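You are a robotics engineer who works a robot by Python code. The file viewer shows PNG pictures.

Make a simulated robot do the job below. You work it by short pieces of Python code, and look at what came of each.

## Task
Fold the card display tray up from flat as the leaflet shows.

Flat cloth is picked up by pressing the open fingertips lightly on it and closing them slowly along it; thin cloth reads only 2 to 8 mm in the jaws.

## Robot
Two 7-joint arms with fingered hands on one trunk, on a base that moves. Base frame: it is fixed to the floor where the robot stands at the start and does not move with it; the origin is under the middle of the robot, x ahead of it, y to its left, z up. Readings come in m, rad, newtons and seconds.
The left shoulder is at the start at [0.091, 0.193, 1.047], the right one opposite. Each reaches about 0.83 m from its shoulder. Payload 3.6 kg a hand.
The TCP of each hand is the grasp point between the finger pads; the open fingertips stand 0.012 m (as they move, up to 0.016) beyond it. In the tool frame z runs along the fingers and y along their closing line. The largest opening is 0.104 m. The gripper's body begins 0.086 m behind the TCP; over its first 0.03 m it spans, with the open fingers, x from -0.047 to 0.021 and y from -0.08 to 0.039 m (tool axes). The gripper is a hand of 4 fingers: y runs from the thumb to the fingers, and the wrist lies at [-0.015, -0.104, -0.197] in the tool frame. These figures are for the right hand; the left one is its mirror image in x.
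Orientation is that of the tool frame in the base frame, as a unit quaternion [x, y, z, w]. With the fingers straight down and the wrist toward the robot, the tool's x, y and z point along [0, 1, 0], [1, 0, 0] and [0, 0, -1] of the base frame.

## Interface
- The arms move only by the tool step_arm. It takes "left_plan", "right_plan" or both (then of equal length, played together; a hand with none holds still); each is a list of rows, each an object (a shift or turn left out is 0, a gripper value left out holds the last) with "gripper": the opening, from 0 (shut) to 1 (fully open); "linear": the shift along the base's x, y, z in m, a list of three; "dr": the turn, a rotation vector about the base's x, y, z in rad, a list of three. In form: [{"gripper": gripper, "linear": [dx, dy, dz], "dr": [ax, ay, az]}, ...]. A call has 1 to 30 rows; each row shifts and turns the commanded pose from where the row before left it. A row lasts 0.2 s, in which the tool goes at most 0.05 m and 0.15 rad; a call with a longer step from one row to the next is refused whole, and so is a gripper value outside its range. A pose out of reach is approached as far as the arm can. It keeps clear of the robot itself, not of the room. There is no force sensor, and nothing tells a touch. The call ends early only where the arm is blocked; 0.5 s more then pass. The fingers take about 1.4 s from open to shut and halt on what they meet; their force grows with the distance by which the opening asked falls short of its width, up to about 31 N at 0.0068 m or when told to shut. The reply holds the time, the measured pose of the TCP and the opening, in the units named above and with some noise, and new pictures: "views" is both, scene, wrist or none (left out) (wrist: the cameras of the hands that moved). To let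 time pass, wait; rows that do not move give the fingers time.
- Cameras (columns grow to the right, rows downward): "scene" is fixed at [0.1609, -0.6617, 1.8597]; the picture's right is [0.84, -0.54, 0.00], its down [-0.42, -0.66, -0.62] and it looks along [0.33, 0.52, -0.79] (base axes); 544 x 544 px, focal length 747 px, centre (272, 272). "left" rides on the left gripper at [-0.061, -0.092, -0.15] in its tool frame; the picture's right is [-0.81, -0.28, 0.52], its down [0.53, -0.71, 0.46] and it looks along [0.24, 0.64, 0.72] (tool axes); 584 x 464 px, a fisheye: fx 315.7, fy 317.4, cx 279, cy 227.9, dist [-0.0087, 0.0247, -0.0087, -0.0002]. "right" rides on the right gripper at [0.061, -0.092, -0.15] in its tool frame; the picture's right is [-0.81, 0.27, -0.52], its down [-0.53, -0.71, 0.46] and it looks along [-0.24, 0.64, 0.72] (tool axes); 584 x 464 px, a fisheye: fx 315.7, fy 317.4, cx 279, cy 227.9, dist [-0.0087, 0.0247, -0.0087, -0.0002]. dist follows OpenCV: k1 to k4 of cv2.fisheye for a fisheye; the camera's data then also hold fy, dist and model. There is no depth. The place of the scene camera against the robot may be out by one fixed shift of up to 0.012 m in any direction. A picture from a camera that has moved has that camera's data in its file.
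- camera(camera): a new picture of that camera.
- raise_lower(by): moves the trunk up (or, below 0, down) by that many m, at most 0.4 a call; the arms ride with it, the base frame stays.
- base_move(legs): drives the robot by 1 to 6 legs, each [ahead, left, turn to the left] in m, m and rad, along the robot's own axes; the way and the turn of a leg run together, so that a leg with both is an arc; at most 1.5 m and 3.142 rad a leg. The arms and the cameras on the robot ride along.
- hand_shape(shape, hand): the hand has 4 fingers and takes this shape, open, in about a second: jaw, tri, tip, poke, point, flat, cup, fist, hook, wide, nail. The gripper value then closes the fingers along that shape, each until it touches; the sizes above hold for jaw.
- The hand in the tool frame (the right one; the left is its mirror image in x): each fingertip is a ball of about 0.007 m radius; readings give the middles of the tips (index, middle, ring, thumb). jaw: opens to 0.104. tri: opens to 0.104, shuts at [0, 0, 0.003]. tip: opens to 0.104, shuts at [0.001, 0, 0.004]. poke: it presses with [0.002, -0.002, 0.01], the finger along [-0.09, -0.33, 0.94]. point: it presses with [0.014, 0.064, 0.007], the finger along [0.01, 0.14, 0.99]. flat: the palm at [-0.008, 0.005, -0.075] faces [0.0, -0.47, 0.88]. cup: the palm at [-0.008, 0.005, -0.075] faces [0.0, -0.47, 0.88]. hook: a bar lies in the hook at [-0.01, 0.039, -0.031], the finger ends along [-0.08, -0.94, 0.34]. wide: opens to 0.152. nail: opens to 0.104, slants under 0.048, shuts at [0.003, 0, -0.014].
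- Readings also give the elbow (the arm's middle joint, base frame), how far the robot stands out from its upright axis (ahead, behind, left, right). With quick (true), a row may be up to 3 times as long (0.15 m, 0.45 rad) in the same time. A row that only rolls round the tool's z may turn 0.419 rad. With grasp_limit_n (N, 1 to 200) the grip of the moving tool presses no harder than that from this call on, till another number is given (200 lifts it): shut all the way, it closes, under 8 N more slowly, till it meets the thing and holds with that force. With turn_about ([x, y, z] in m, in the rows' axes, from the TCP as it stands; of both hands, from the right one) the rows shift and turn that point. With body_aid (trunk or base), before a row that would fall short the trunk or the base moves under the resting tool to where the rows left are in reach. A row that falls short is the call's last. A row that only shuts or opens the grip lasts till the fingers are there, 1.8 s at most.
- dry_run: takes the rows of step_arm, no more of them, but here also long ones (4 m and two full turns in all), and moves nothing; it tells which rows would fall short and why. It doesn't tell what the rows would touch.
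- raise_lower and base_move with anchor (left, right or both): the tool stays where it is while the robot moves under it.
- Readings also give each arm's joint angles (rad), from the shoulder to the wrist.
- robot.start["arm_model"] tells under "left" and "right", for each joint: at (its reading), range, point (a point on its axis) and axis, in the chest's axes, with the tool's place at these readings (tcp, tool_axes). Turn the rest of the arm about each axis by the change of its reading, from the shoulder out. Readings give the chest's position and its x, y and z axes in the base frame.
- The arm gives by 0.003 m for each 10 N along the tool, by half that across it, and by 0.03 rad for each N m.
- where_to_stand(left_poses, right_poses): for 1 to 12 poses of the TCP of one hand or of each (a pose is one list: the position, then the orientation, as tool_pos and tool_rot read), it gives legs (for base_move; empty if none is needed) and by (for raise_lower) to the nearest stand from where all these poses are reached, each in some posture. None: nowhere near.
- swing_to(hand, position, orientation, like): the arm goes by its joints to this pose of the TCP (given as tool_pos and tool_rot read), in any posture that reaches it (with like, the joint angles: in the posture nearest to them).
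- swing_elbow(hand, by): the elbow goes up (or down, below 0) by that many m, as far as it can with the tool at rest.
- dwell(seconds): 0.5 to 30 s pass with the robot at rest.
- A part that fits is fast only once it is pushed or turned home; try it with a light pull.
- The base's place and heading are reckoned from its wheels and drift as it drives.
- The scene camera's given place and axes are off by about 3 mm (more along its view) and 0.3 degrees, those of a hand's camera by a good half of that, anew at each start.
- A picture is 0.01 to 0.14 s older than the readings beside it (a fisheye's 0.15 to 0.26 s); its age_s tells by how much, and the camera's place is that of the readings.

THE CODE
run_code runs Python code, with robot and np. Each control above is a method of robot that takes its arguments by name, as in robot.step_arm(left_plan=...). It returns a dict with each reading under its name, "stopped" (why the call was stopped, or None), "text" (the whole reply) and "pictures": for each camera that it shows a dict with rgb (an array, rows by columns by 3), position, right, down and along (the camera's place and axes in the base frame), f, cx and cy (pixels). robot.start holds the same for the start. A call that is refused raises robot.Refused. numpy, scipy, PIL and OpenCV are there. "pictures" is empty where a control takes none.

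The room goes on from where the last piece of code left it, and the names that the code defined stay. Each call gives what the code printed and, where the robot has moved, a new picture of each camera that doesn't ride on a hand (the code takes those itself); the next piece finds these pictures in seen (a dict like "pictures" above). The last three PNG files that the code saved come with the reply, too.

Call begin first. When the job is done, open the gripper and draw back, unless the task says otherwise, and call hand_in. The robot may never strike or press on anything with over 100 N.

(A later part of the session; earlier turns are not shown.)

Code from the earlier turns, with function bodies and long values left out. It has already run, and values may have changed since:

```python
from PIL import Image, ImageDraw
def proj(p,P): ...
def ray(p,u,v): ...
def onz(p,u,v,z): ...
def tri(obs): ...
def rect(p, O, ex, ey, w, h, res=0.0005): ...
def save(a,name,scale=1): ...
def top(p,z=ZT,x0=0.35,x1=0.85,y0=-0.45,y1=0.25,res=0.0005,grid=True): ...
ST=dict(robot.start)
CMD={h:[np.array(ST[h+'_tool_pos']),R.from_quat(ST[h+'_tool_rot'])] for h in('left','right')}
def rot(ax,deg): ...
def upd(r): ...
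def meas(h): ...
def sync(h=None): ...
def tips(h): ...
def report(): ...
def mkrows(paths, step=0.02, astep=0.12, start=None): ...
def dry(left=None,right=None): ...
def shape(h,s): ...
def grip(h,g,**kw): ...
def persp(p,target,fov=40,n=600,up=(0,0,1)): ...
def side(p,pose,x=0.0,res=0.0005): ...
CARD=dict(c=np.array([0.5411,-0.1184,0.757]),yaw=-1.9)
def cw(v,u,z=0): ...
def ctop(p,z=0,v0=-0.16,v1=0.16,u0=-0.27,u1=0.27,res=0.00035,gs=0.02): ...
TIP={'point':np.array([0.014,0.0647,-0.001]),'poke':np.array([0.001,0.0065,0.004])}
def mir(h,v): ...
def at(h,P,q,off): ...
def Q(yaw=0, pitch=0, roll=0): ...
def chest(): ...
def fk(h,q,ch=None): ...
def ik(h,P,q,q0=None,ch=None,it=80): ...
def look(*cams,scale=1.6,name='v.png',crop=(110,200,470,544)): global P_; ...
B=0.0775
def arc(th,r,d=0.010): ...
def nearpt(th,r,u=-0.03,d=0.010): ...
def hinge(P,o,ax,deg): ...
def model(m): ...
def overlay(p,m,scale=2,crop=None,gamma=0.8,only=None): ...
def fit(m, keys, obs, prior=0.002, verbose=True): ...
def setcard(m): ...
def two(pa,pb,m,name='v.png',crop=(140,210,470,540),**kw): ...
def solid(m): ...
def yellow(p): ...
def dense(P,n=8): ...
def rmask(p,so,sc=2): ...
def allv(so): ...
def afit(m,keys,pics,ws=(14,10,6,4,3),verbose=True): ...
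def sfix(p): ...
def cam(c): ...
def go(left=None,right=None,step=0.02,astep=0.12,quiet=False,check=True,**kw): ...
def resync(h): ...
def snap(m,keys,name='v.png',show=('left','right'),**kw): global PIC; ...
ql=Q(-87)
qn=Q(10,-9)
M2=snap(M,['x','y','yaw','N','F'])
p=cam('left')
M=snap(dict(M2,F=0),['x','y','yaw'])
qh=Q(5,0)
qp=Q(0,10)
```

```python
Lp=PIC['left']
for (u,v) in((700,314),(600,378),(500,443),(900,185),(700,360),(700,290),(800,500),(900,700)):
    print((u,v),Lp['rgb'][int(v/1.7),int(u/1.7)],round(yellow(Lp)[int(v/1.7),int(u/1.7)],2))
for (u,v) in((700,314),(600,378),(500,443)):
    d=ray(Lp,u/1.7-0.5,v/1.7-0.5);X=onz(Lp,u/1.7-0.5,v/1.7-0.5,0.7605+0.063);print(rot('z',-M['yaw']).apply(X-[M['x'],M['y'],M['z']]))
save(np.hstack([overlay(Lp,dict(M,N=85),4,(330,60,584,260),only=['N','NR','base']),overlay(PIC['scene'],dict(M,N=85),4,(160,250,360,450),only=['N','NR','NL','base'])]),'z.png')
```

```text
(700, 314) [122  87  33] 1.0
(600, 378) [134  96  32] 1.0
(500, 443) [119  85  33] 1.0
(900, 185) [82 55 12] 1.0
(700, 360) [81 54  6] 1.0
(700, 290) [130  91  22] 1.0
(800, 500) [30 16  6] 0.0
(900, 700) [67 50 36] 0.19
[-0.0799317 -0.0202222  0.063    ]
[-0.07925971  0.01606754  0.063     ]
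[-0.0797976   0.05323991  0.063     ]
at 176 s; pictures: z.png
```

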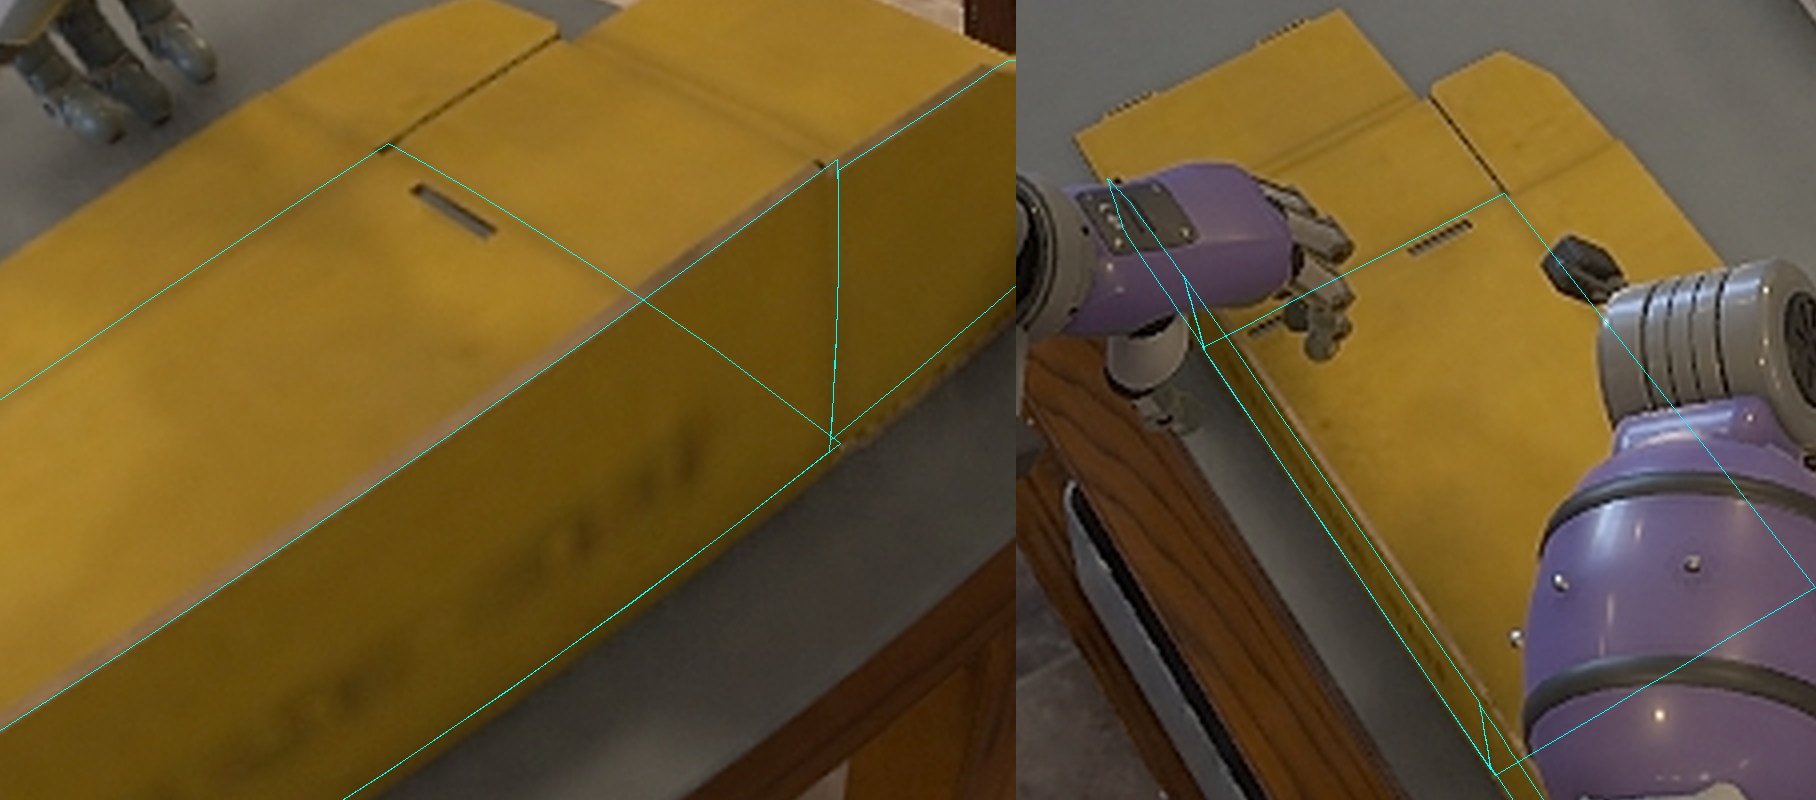

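```python
M['N']=89
grip('left',0.0,grasp_limit_n=18);upd(robot.dwell(seconds=0.5));report()
piv=cw(-0.080,0,-0.002);axu=rot('z',CARD['yaw']).apply([0,1,0]);P0,Q0=CMD['left']
def tilt(a,dz=-0.001):
    r=rot(axu,-a);return (piv+r.apply(P0-piv)+[0,0,dz],r*Q0)
go(left=[tilt(a) for a in(3,6,9,12)],step=0.004,astep=0.03)
M2=snap(dict(M,ry=-8,z=M['z']+0.011,N=85),['x','y','z','ry','yaw'])
```

```text
left w 0.0003 [[-0.0068, 0.0015, 0.0041], [0.0107, 0.0015, 0.0035], [0.0284, 0.0008, 0.0004], [-0.0019, -0.0113, 0.0018]]
left pos [ 0.4508 -0.0456  0.8082] err mm [0.7 1.3 0.2] rot err deg [ 0.2 -0.1  0. ] w 0.0003 jaw q [ 1.54  0.62 -1.18  2.42  0.33 -1.85  1.33]
right pos [ 0.6537 -0.197   0.7594] err mm [-0.7  1.7  0.9] rot err deg [ 0.1  0.2 -0.4] w 0.0401 hook q [ 1.84  0.51 -1.32  1.45  0.77 -1.18  0.92]
left pos [ 0.44   -0.0461  0.8067] err mm [0.3 0.8 0.6] rot err deg [ 0.1  0.3 -0.3] w 0.0003 jaw q [ 1.48  0.65 -1.34  2.51 -0.02 -1.84  1.37]
right pos [ 0.6536 -0.1969  0.7594] err mm [-0.8  1.8  0.9] rot err deg [ 0.1  0.2 -0.4] w 0.0401 hook q [ 1.84  0.51 -1.32  1.45  0.77 -1.18  0.92]
{'x': 0.5294, 'y': -0.1136, 'z': 0.7658, 'ry': -2.3, 'yaw': 3.2} n 481 med 0.51
at 182 s; pictures: scene, v.png
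```

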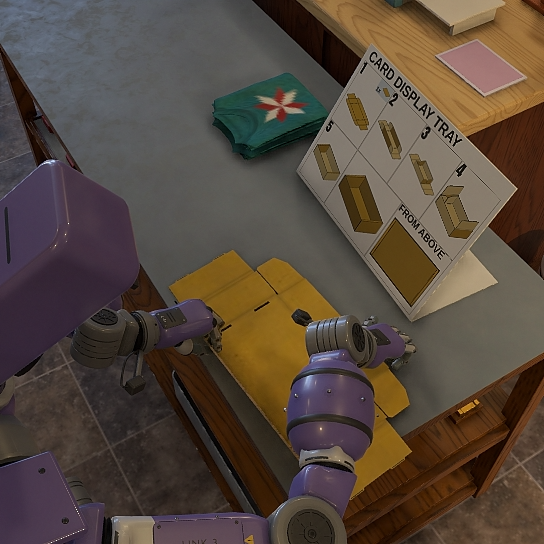

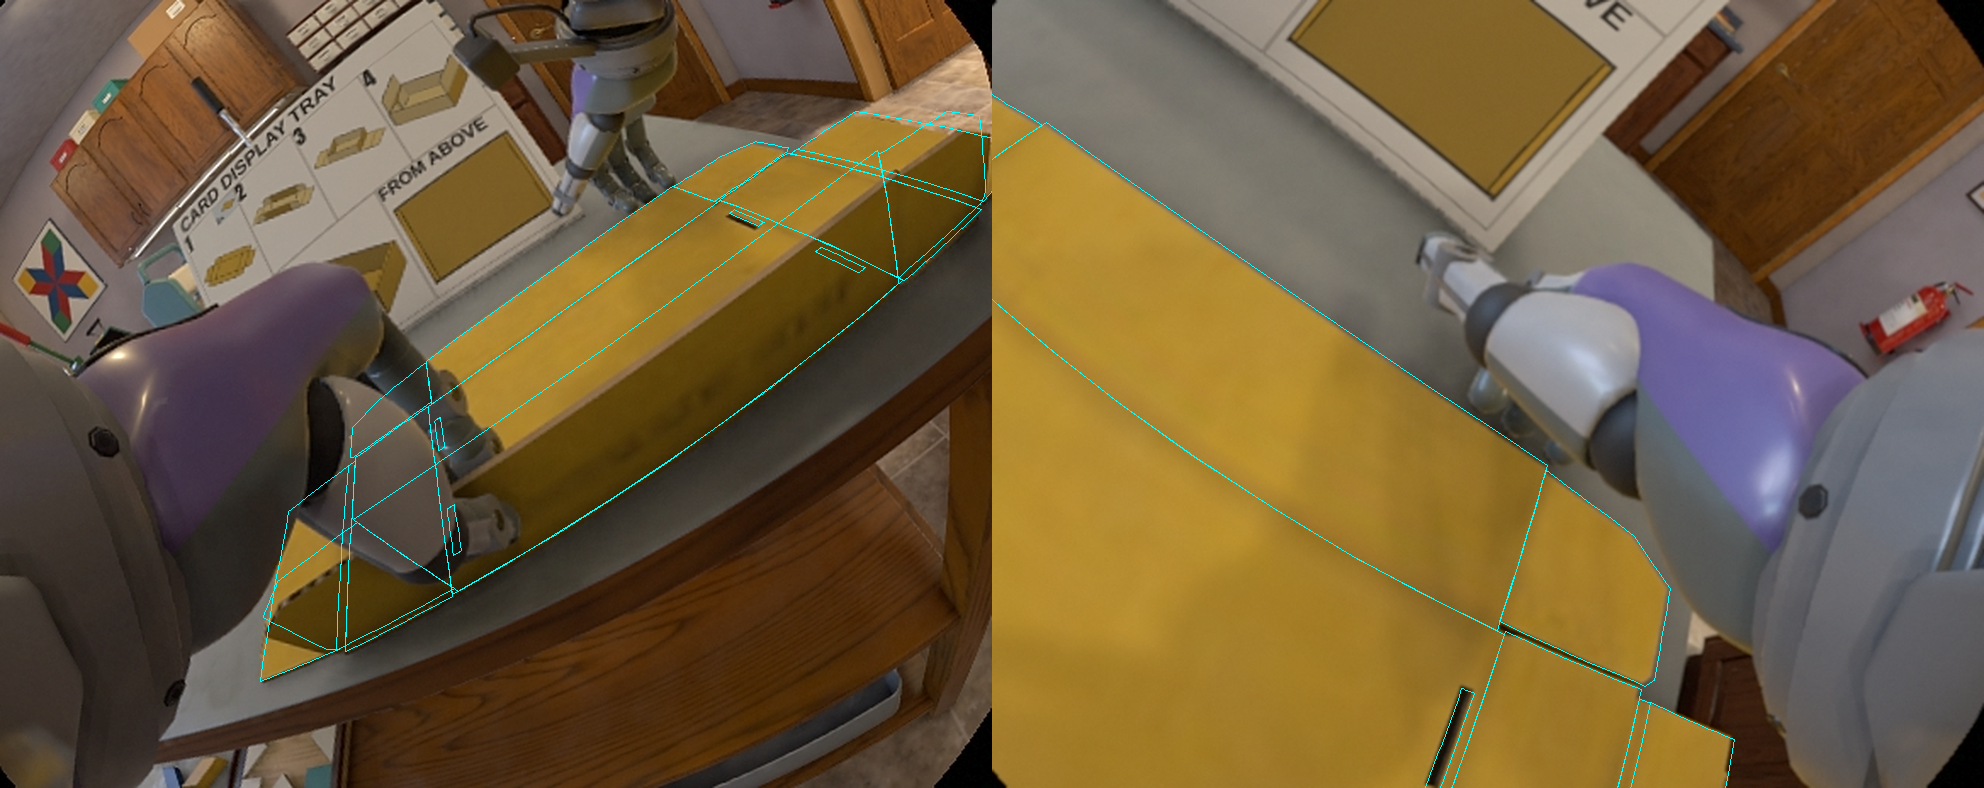

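```python
go(right=at('right',cw(0.168,-0.07,0.015),qh,TIP['hook']),step=0.006,quiet=True)
r=upd(robot.base_move(legs=[[-0.04,0,0]],anchor='both'));print(r['stopped'],ST['robot x, y, heading']);report()
resync('right');resync('left');report()
P0,Q0=CMD['left']
go(left=[tilt(a,0) for a in(3,6)],step=0.004,astep=0.03)
M2=snap(dict(M2,ry=-8,z=M['z']+0.012,N=79),['x','y','z','ry','rx','yaw'])
print(np.round(model(M2)['F'],4),np.round(tips('right'),4))
```

```text
None [-0.0465, -0.1072, -0.004]
left pos [ 0.4403 -0.0449  0.8055] err mm [ 0.6  2.  -0.6] rot err deg [ 0.   0.1 -0.3] w 0.0003 jaw q [ 1.52  0.66 -1.29  2.4   0.04 -1.72  1.35]
right pos [ 0.6634 -0.197   0.7578] err mm [-1.   1.8 -0.7] rot err deg [ 0.2  0.2 -0.4] w 0.0401 hook q [ 1.88  0.38 -1.3   1.15  0.83 -1.09  0.75]
left pos [ 0.4403 -0.0449  0.8055] err mm [ 0.2  1.  -0.9] rot err deg [0. 0. 0.] w 0.0003 jaw q [ 1.52  0.66 -1.29  2.4   0.04 -1.72  1.35]
right pos [ 0.6634 -0.197   0.7578] err mm [ 0.1 -0.  -0.3] rot err deg [0. 0. 0.] w 0.0401 hook q [ 1.88  0.38 -1.3   1.15  0.83 -1.09  0.75]
left pos [ 0.4339 -0.046   0.8061] err mm [-1.2 -0.1  1. ] rot err deg [ 0.2 -0.1 -0.3] w 0.0003 jaw q [ 1.48  0.67 -1.36  2.43 -0.14 -1.71  1.37]
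right pos [ 0.6636 -0.1971  0.758 ] err mm [ 0.3 -0.1 -0.1] rot err deg [-0.1  0.1  0. ] w 0.0401 hook q [ 1.88  0.38 -1.3   1.15  0.83 -1.09  0.75]
{'x': 0.5286, 'y': -0.1099, 'z': 0.769, 'ry': -4.5, 'rx': 0.2, 'yaw': 5.4} n 477 med 0.47
[[ 0.5948  0.0113  0.7755]
 [ 0.6578  0.0173  0.7804]
 [ 0.6793 -0.2107  0.7795]
 [ 0.6163 -0.2166  0.7745]] [[ 0.696  -0.1867  0.7743]
 [ 0.702  -0.2041  0.7672]
 [ 0.6973 -0.2227  0.7742]
 [ 0.7083 -0.144   0.8001]]
at 185 s; pictures: scene, v.png
```

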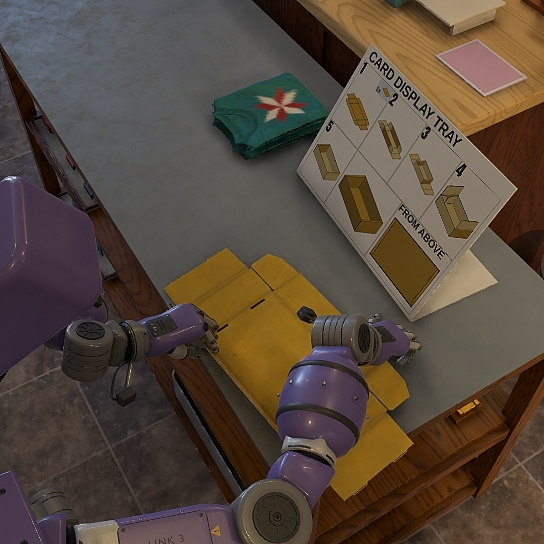

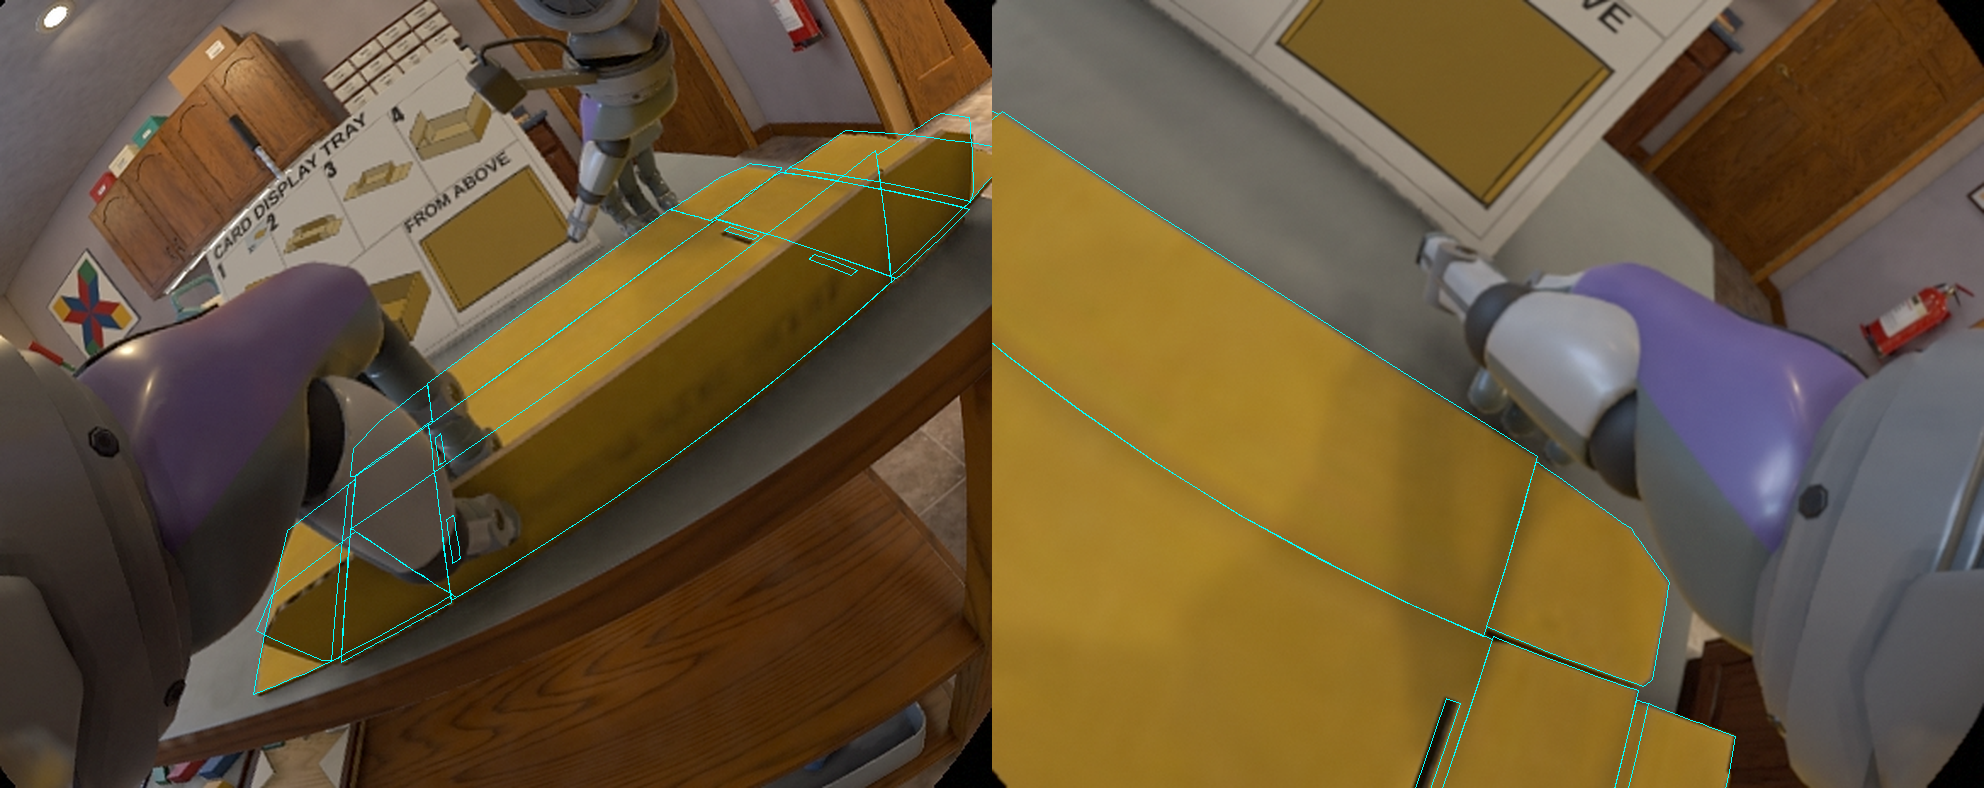

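```python
go(left=[tilt(9,0.001),tilt(11,0.002)],step=0.004,astep=0.03)
M2=snap(dict(M2,ry=-7.5,z=M['z']+0.013,N=72),['x','y','z','ry','rx','yaw'])
print(np.round(model(M2)['F'],4),np.round(tips('right'),4))
```

```text
left pos [ 0.4313 -0.0475  0.8053] err mm [ 0.2 -1.6 -0.4] rot err deg [-0.  -0.   0.1] w 0.0003 jaw q [ 1.44  0.68 -1.41  2.44 -0.3  -1.7   1.4 ]
right pos [ 0.6637 -0.197   0.7579] err mm [ 0.4 -0.  -0.2] rot err deg [-0.1  0.1  0. ] w 0.0401 hook q [ 1.88  0.38 -1.3   1.15  0.83 -1.09  0.75]
{'x': 0.5294, 'y': -0.1079, 'z': 0.775, 'ry': -7.8, 'rx': 0.1, 'yaw': 6.1} n 471 med 0.58
[[ 0.5937  0.014   0.7857]
 [ 0.6563  0.0207  0.7943]
 [ 0.6804 -0.2071  0.7939]
 [ 0.6178 -0.2137  0.7853]] [[ 0.696  -0.1867  0.7743]
 [ 0.702  -0.2041  0.7672]
 [ 0.6973 -0.2227  0.7742]
 [ 0.7083 -0.144   0.8001]]
at 187 s; pictures: scene, v.png
```

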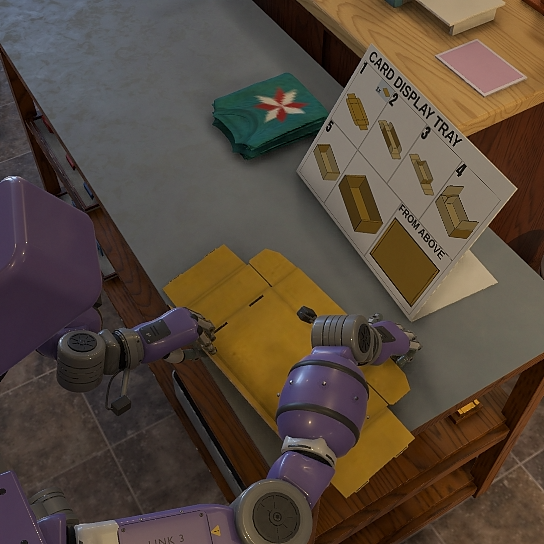

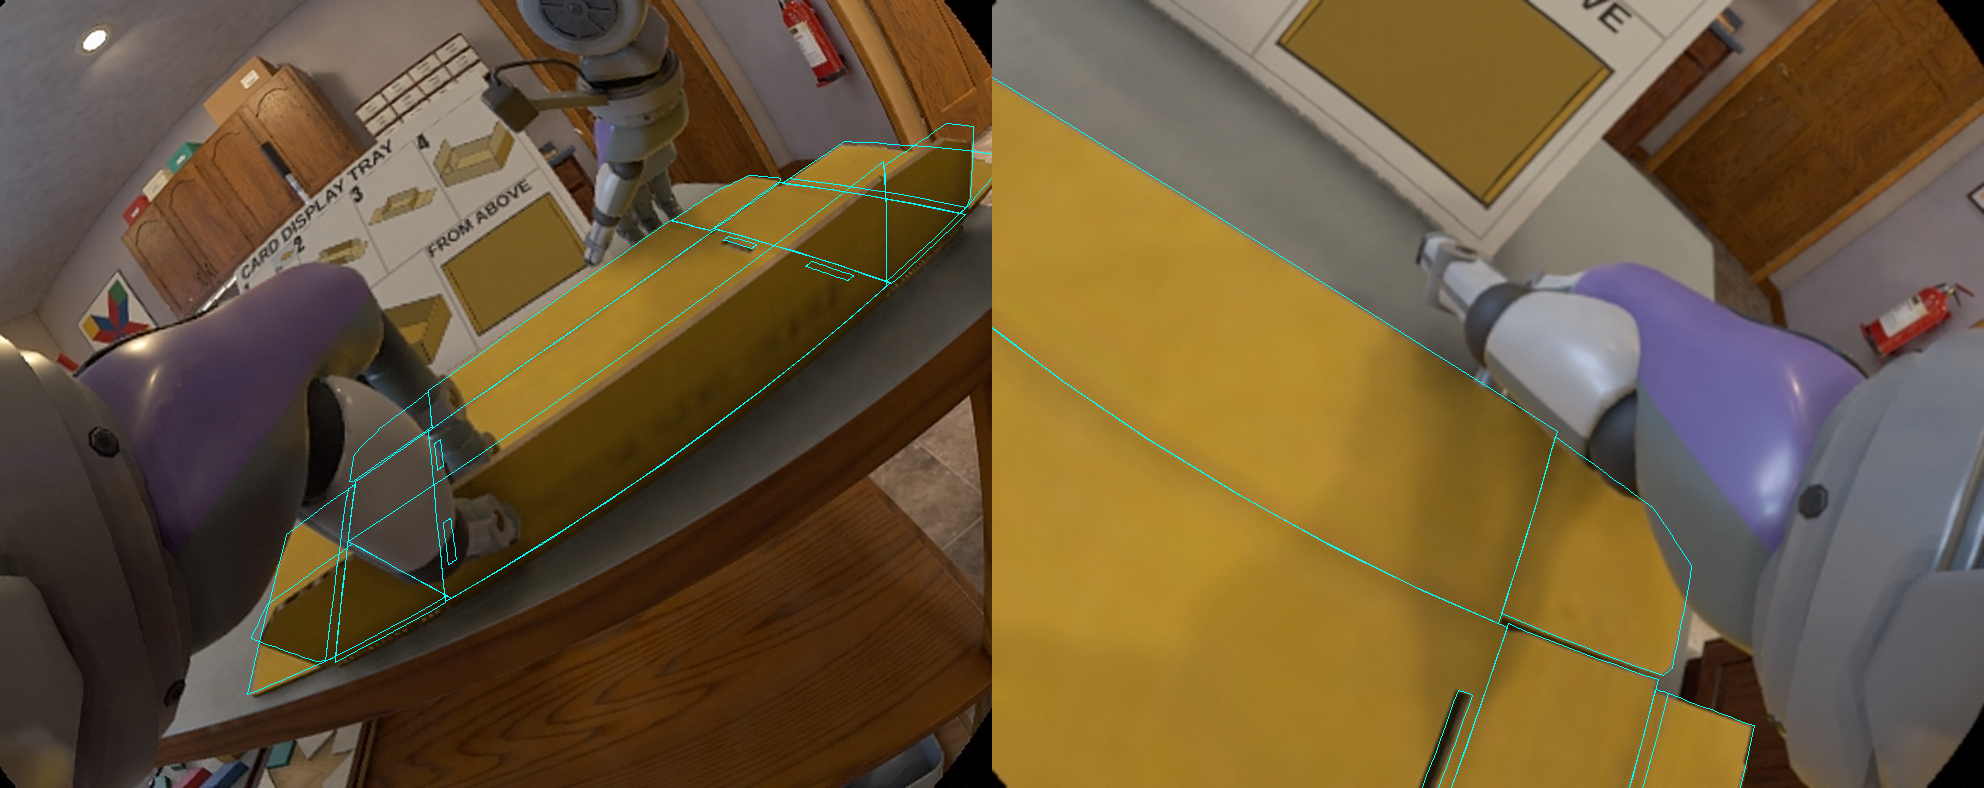

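```python
pr,qr_=CMD['right']
go(right=(pr+[-0.030,0.010,0.0005],qr_),step=0.004)
go(left=[tilt(8,0.001),tilt(6,0.001),tilt(3,0.001)],step=0.004,astep=0.03)
grip('left',0.35)
M2=snap(dict(M2,ry=-6,z=M['z']+0.009,N=85),['x','y','z','ry','rx','yaw'])
print(np.round(model(M2)['F'],4),np.round(tips('right'),4))
```

```text
left pos [ 0.4314 -0.0474  0.8054] err mm [ 0.3 -1.5 -0.3] rot err deg [ 0.  -0.1  0.2] w 0.0003 jaw q [ 1.44  0.68 -1.41  2.44 -0.3  -1.7   1.4 ]
right pos [ 0.633  -0.1873  0.7586] err mm [-0.3 -0.3 -0. ] rot err deg [0. 0. 0.] w 0.0402 hook q [ 1.85  0.44 -1.3   1.33  0.77 -1.16  0.86]
left pos [ 0.4362 -0.0458  0.8082] err mm [-1.4  0.1  1.4] rot err deg [ 0.2 -0.3 -0. ] w 0.0003 jaw q [ 1.5   0.66 -1.32  2.42 -0.05 -1.72  1.36]
right pos [ 0.633  -0.1871  0.7586] err mm [-0.3 -0.1 -0. ] rot err deg [-0.   0.2  0.2] w 0.0402 hook q [ 1.85  0.44 -1.3   1.33  0.77 -1.16  0.86]
left w 0.0352 [[-0.0061, 0.0244, 0.004], [0.011, 0.0244, 0.0045], [0.0276, 0.0263, 0.0004], [-0.0002, -0.0258, 0.0028]]
{'x': 0.528, 'y': -0.109, 'z': 0.7693, 'ry': -6.5, 'rx': 0.2, 'yaw': 4.7} n 463 med 0.53
[[ 0.5954  0.0114  0.7784]
 [ 0.6583  0.0165  0.7856]
 [ 0.677  -0.2117  0.7849]
 [ 0.6141 -0.2168  0.7777]] [[ 0.6652 -0.1766  0.7751]
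 [ 0.6713 -0.194   0.768 ]
 [ 0.6661 -0.2127  0.7752]
 [ 0.6775 -0.1338  0.8009]]
at 192 s; pictures: scene, v.png
```

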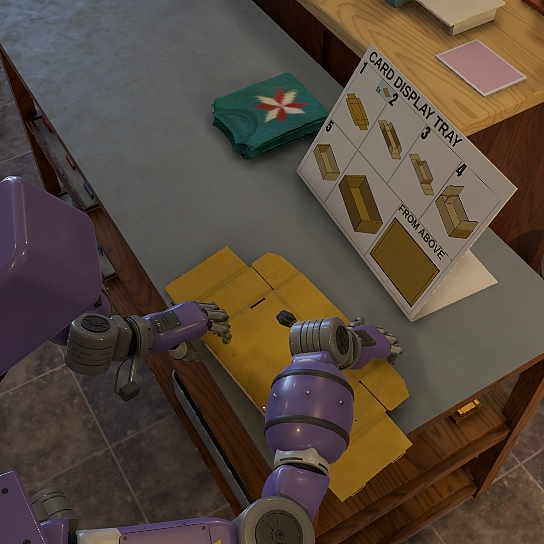

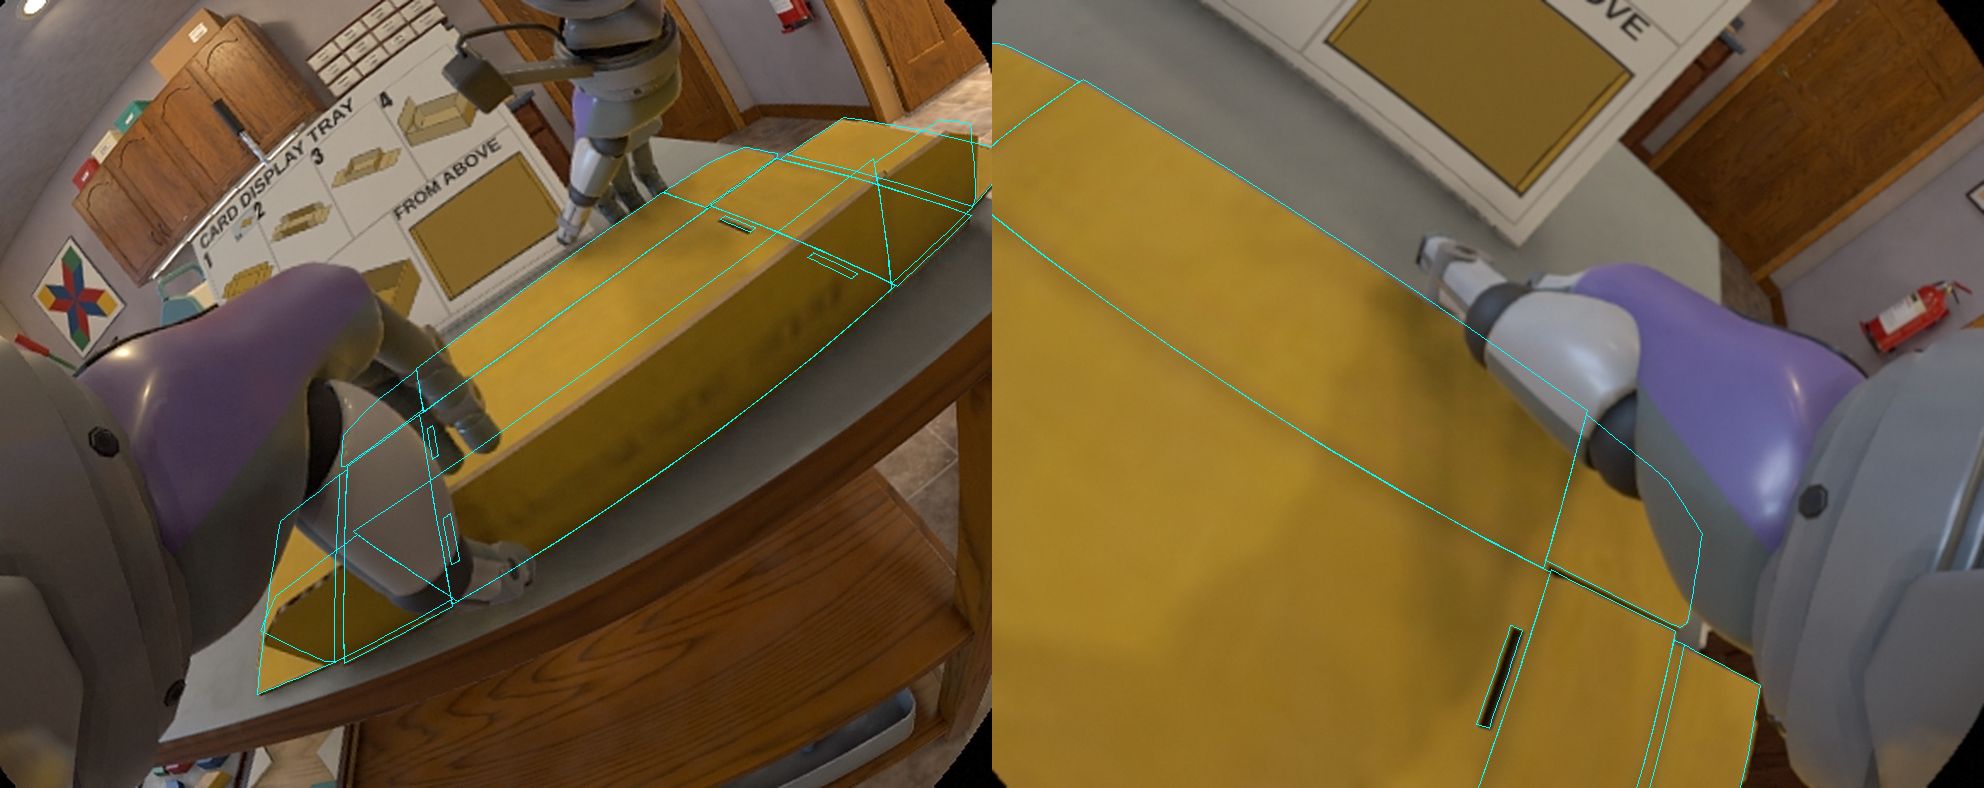

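```python
setcard(M2);CARD['c'][:2]+=[0.0005,0]
go(right=(CMD['right'][0]+[-0.003,0,0],CMD['right'][1]),step=0.003,quiet=True)
ql=Q(-88)
go(left=[(CMD['left'][0]+[0.012,0,0.03],Q(-5,20),0.35),(cw(-0.06,0.09,0.11),Q(-15,12),0.35),(cw(-0.02,0.12,0.11),Q(-55,5),0.7),(cw(0.03,0.11,0.09),ql,1.0),(cw(0.035,0.048,0.05),ql,1.0)],step=0.02)
snap(M2,None,'a.png')
go(left=[(cw(0.035,0.048,0.03),ql),(cw(0.035,0.048,0.008),ql)],step=0.004)
M2=snap(dict(M2,ry=0,rx=0,z=0.7605,N=78,F=20),['x','y','yaw','F'])
print(np.round(model(M2)['F'],4),np.round(tips('right'),4))
```

```text
left pos [ 0.5593 -0.0593  0.8112] err mm [-0.2 -1.   1.2] rot err deg [-0.1  0.1  0.2] w 0.0969 jaw q [ 1.84  0.45 -1.05  1.22  1.61 -1.33 -0.81]
right pos [ 0.6305 -0.1878  0.76  ] err mm [ 0.2 -0.8  1.4] rot err deg [-0.1  0.1  0.2] w 0.0399 hook q [ 1.84  0.45 -1.3   1.35  0.77 -1.17  0.87]
left pos [ 0.5599 -0.0579  0.7732] err mm [0.4 0.4 5.2] rot err deg [-1.4 -0.3  0.3] w 0.0969 jaw q [ 1.77  0.44 -1.05  1.19  1.59 -1.27 -0.88]
right pos [ 0.6296 -0.1882  0.757 ] err mm [-0.7 -1.2 -1.6] rot err deg [-0.1  0.4  0. ] w 0.04 hook q [ 1.84  0.44 -1.3   1.35  0.77 -1.17  0.87]
{'x': 0.5299, 'y': -0.1045, 'yaw': 2.2, 'F': 14.9} n 319 med 0.43
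[[ 0.603   0.0129  0.7605]
 [ 0.6643  0.0152  0.7769]
 [ 0.673  -0.2136  0.7769]
 [ 0.6117 -0.216   0.7605]] [[ 0.6623 -0.1775  0.773 ]
 [ 0.6679 -0.1951  0.7663]
 [ 0.6628 -0.2137  0.7726]
 [ 0.6744 -0.135   0.7992]]
at 203 s; pictures: scene, a.png, v.png
```

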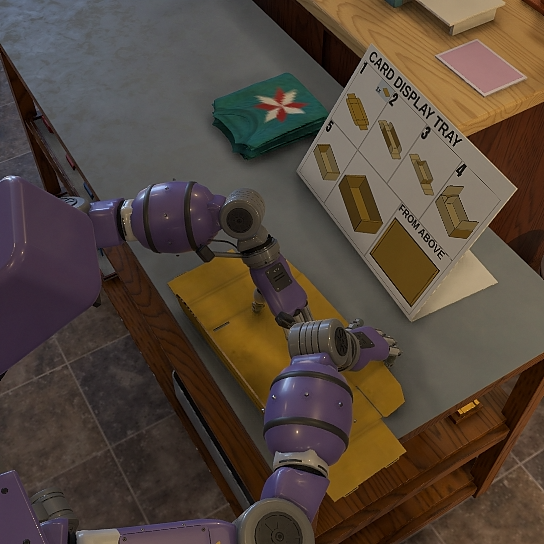

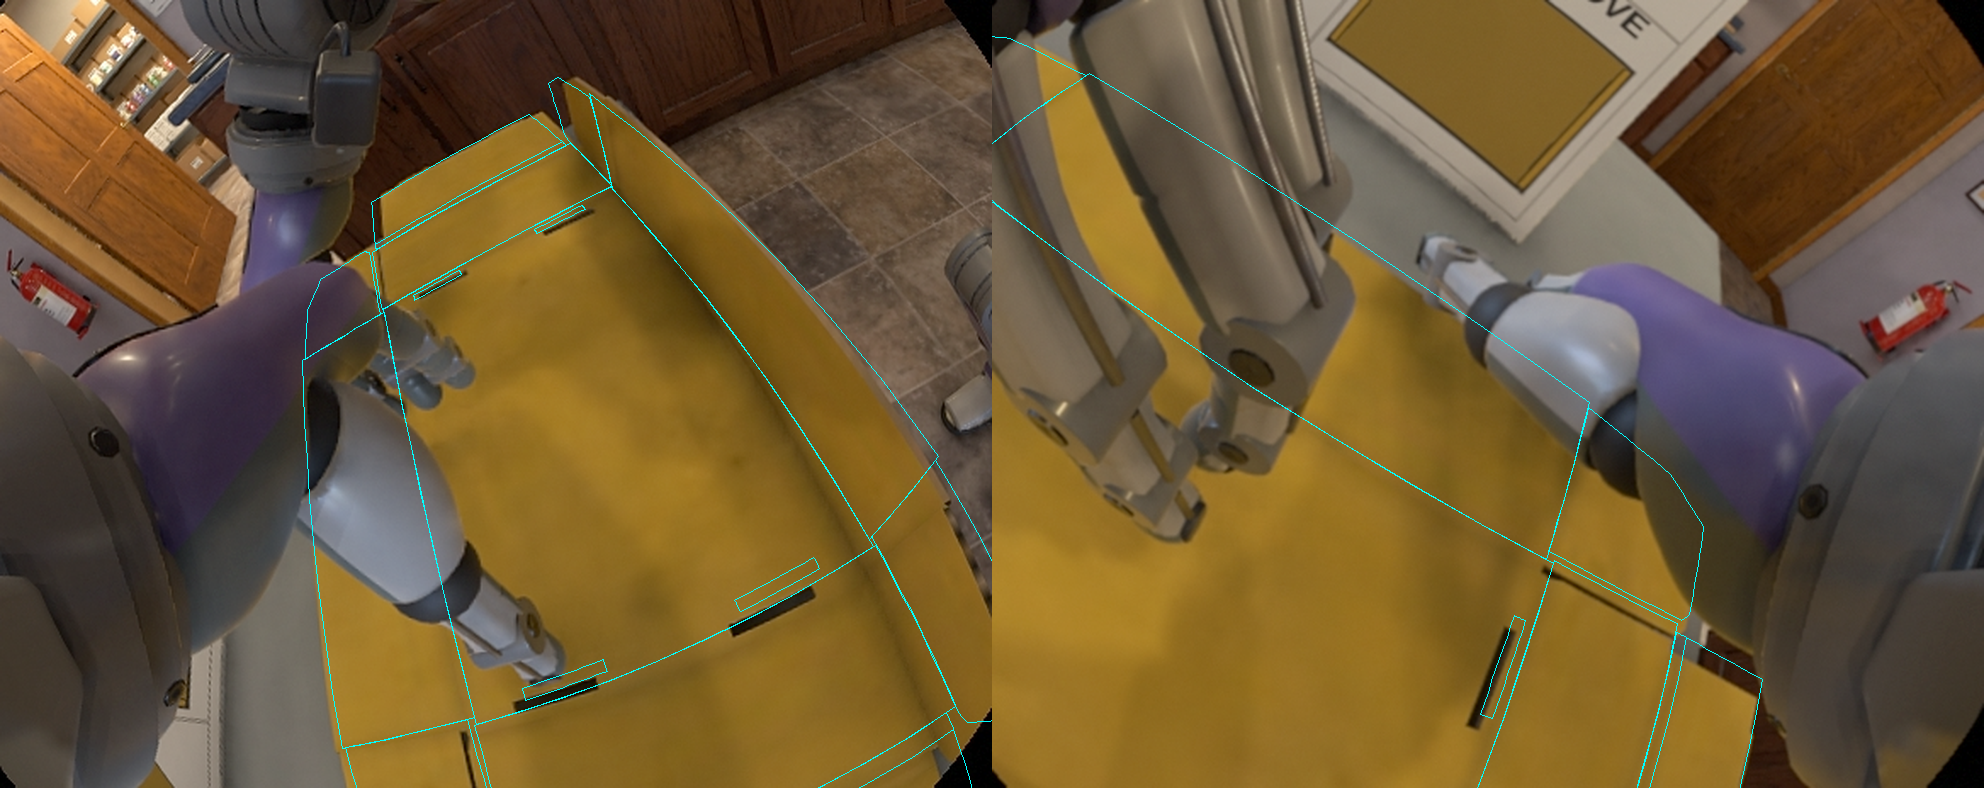

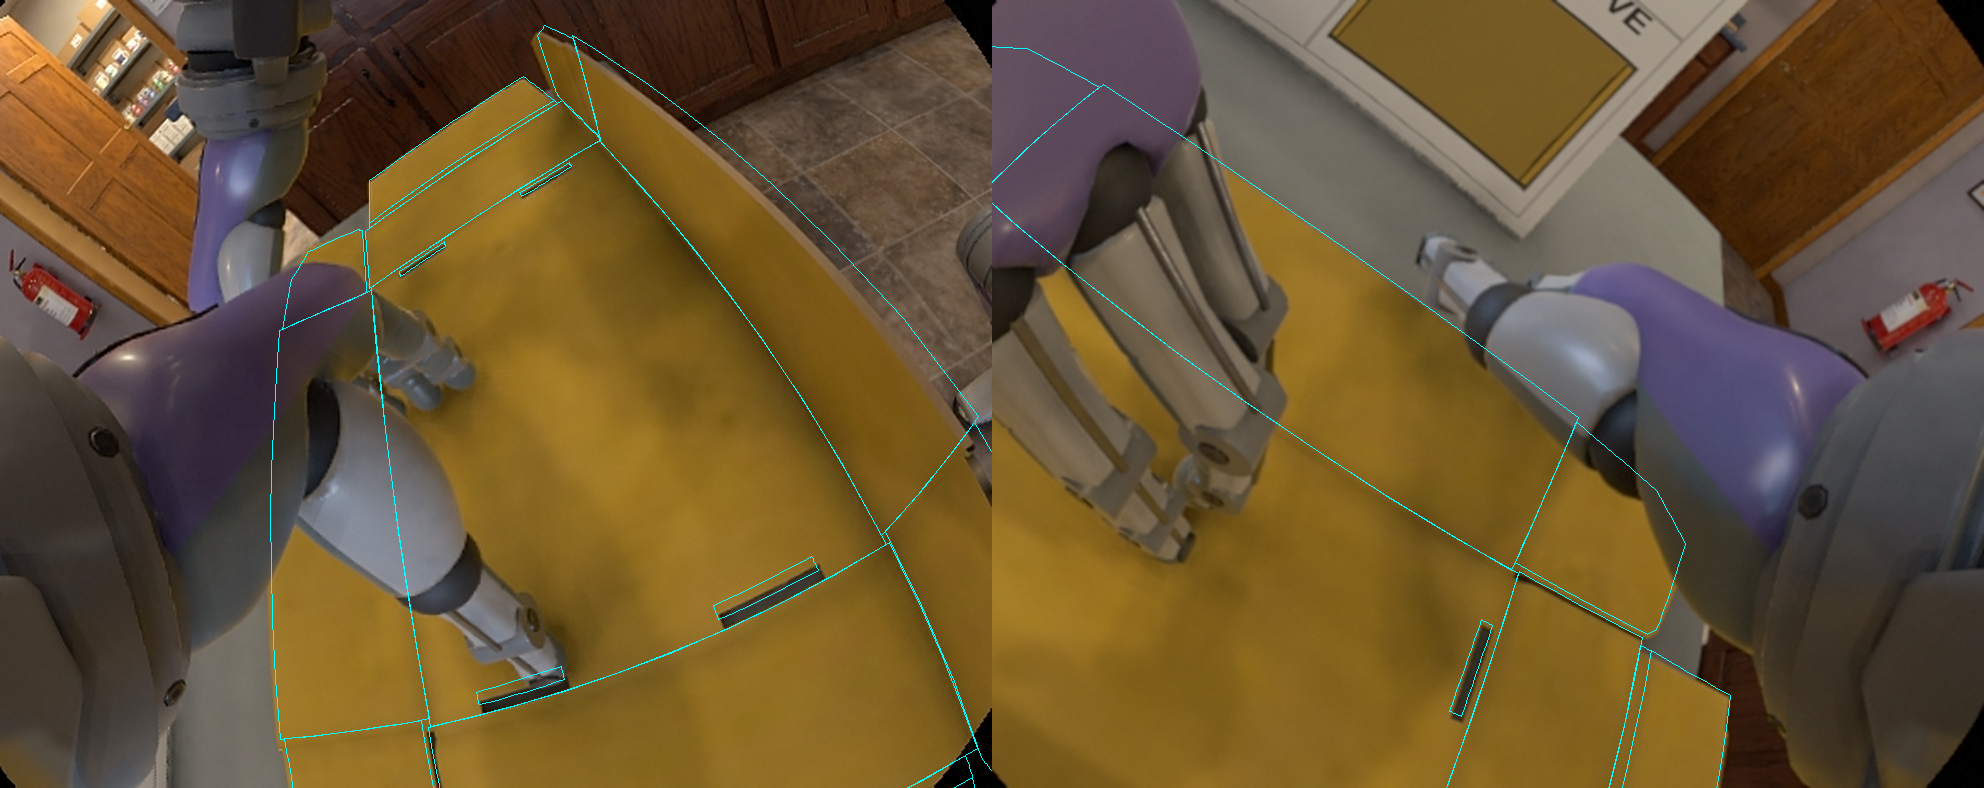

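```python
M=dict(M2,N=84,y=-0.1035);setcard(M);qh=CMD['right'][1]
def farpt(th,r,u=-0.078,d=0.010):
    o,z=arc(th,r,d);return cw(B+o,u,z)
print(farpt(25,0.052),tips('right')[0])
go(right=[at('right',farpt(th,r),qh,TIP['hook']) for th,r in((30,0.051),(38,0.051),(46,0.051),(55,0.051))],step=0.005)
M2=snap(dict(M,F=50),['x','y','z','ry','yaw','F'],'a.png')
go(right=[at('right',farpt(th,r),qh,TIP['hook']) for th,r in((65,0.051),(75,0.051),(87,0.051))],step=0.005)
M2=snap(dict(M2,F=82),['x','y','z','ry','yaw','F']);print(ST['right_fingertips'])
```

```text
[ 0.66163218 -0.17653448  0.77291307] [ 0.66233017 -0.17746879  0.77304627]
left pos [ 0.5594 -0.0584  0.7734] err mm [-0.1 -0.1  5.4] rot err deg [-1.4 -0.4 -0. ] w 0.102 jaw q [ 1.77  0.44 -1.04  1.19  1.59 -1.27 -0.88]
right pos [ 0.6169 -0.187   0.7783] err mm [ 1.4  0.5 -1.3] rot err deg [-0.   0.3  0. ] w 0.04 hook q [ 1.86  0.48 -1.28  1.44  0.78 -1.24  0.89]
{'x': 0.5298, 'y': -0.1045, 'z': 0.7596, 'ry': 1.9, 'yaw': 2.1, 'F': 55.2} n 350 med 0.48
left pos [ 0.5589 -0.0601  0.7729] err mm [-0.6 -1.8  4.9] rot err deg [-1.2 -0.3 -0.2] w 0.0914 jaw q [ 1.77  0.44 -1.05  1.19  1.6  -1.27 -0.88]
right pos [ 0.5911 -0.1884  0.7939] err mm [ 0.4  0.  -0.1] rot err deg [0.1 0.2 0.2] w 0.0396 hook q [ 1.86  0.54 -1.26  1.59  0.78 -1.31  0.95]
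{'x': 0.5266, 'y': -0.1016, 'z': 0.7595, 'ry': 0.8, 'yaw': 0.3, 'F': 79.6} n 340 med 0.74
[[0.0096, 0.0337, -0.0164], [-0.0098, 0.0376, -0.0095], [-0.0281, 0.0312, -0.0157], [0.0497, 0.0483, -0.0423]]
at 210 s; pictures: scene, a.png, v.png
```

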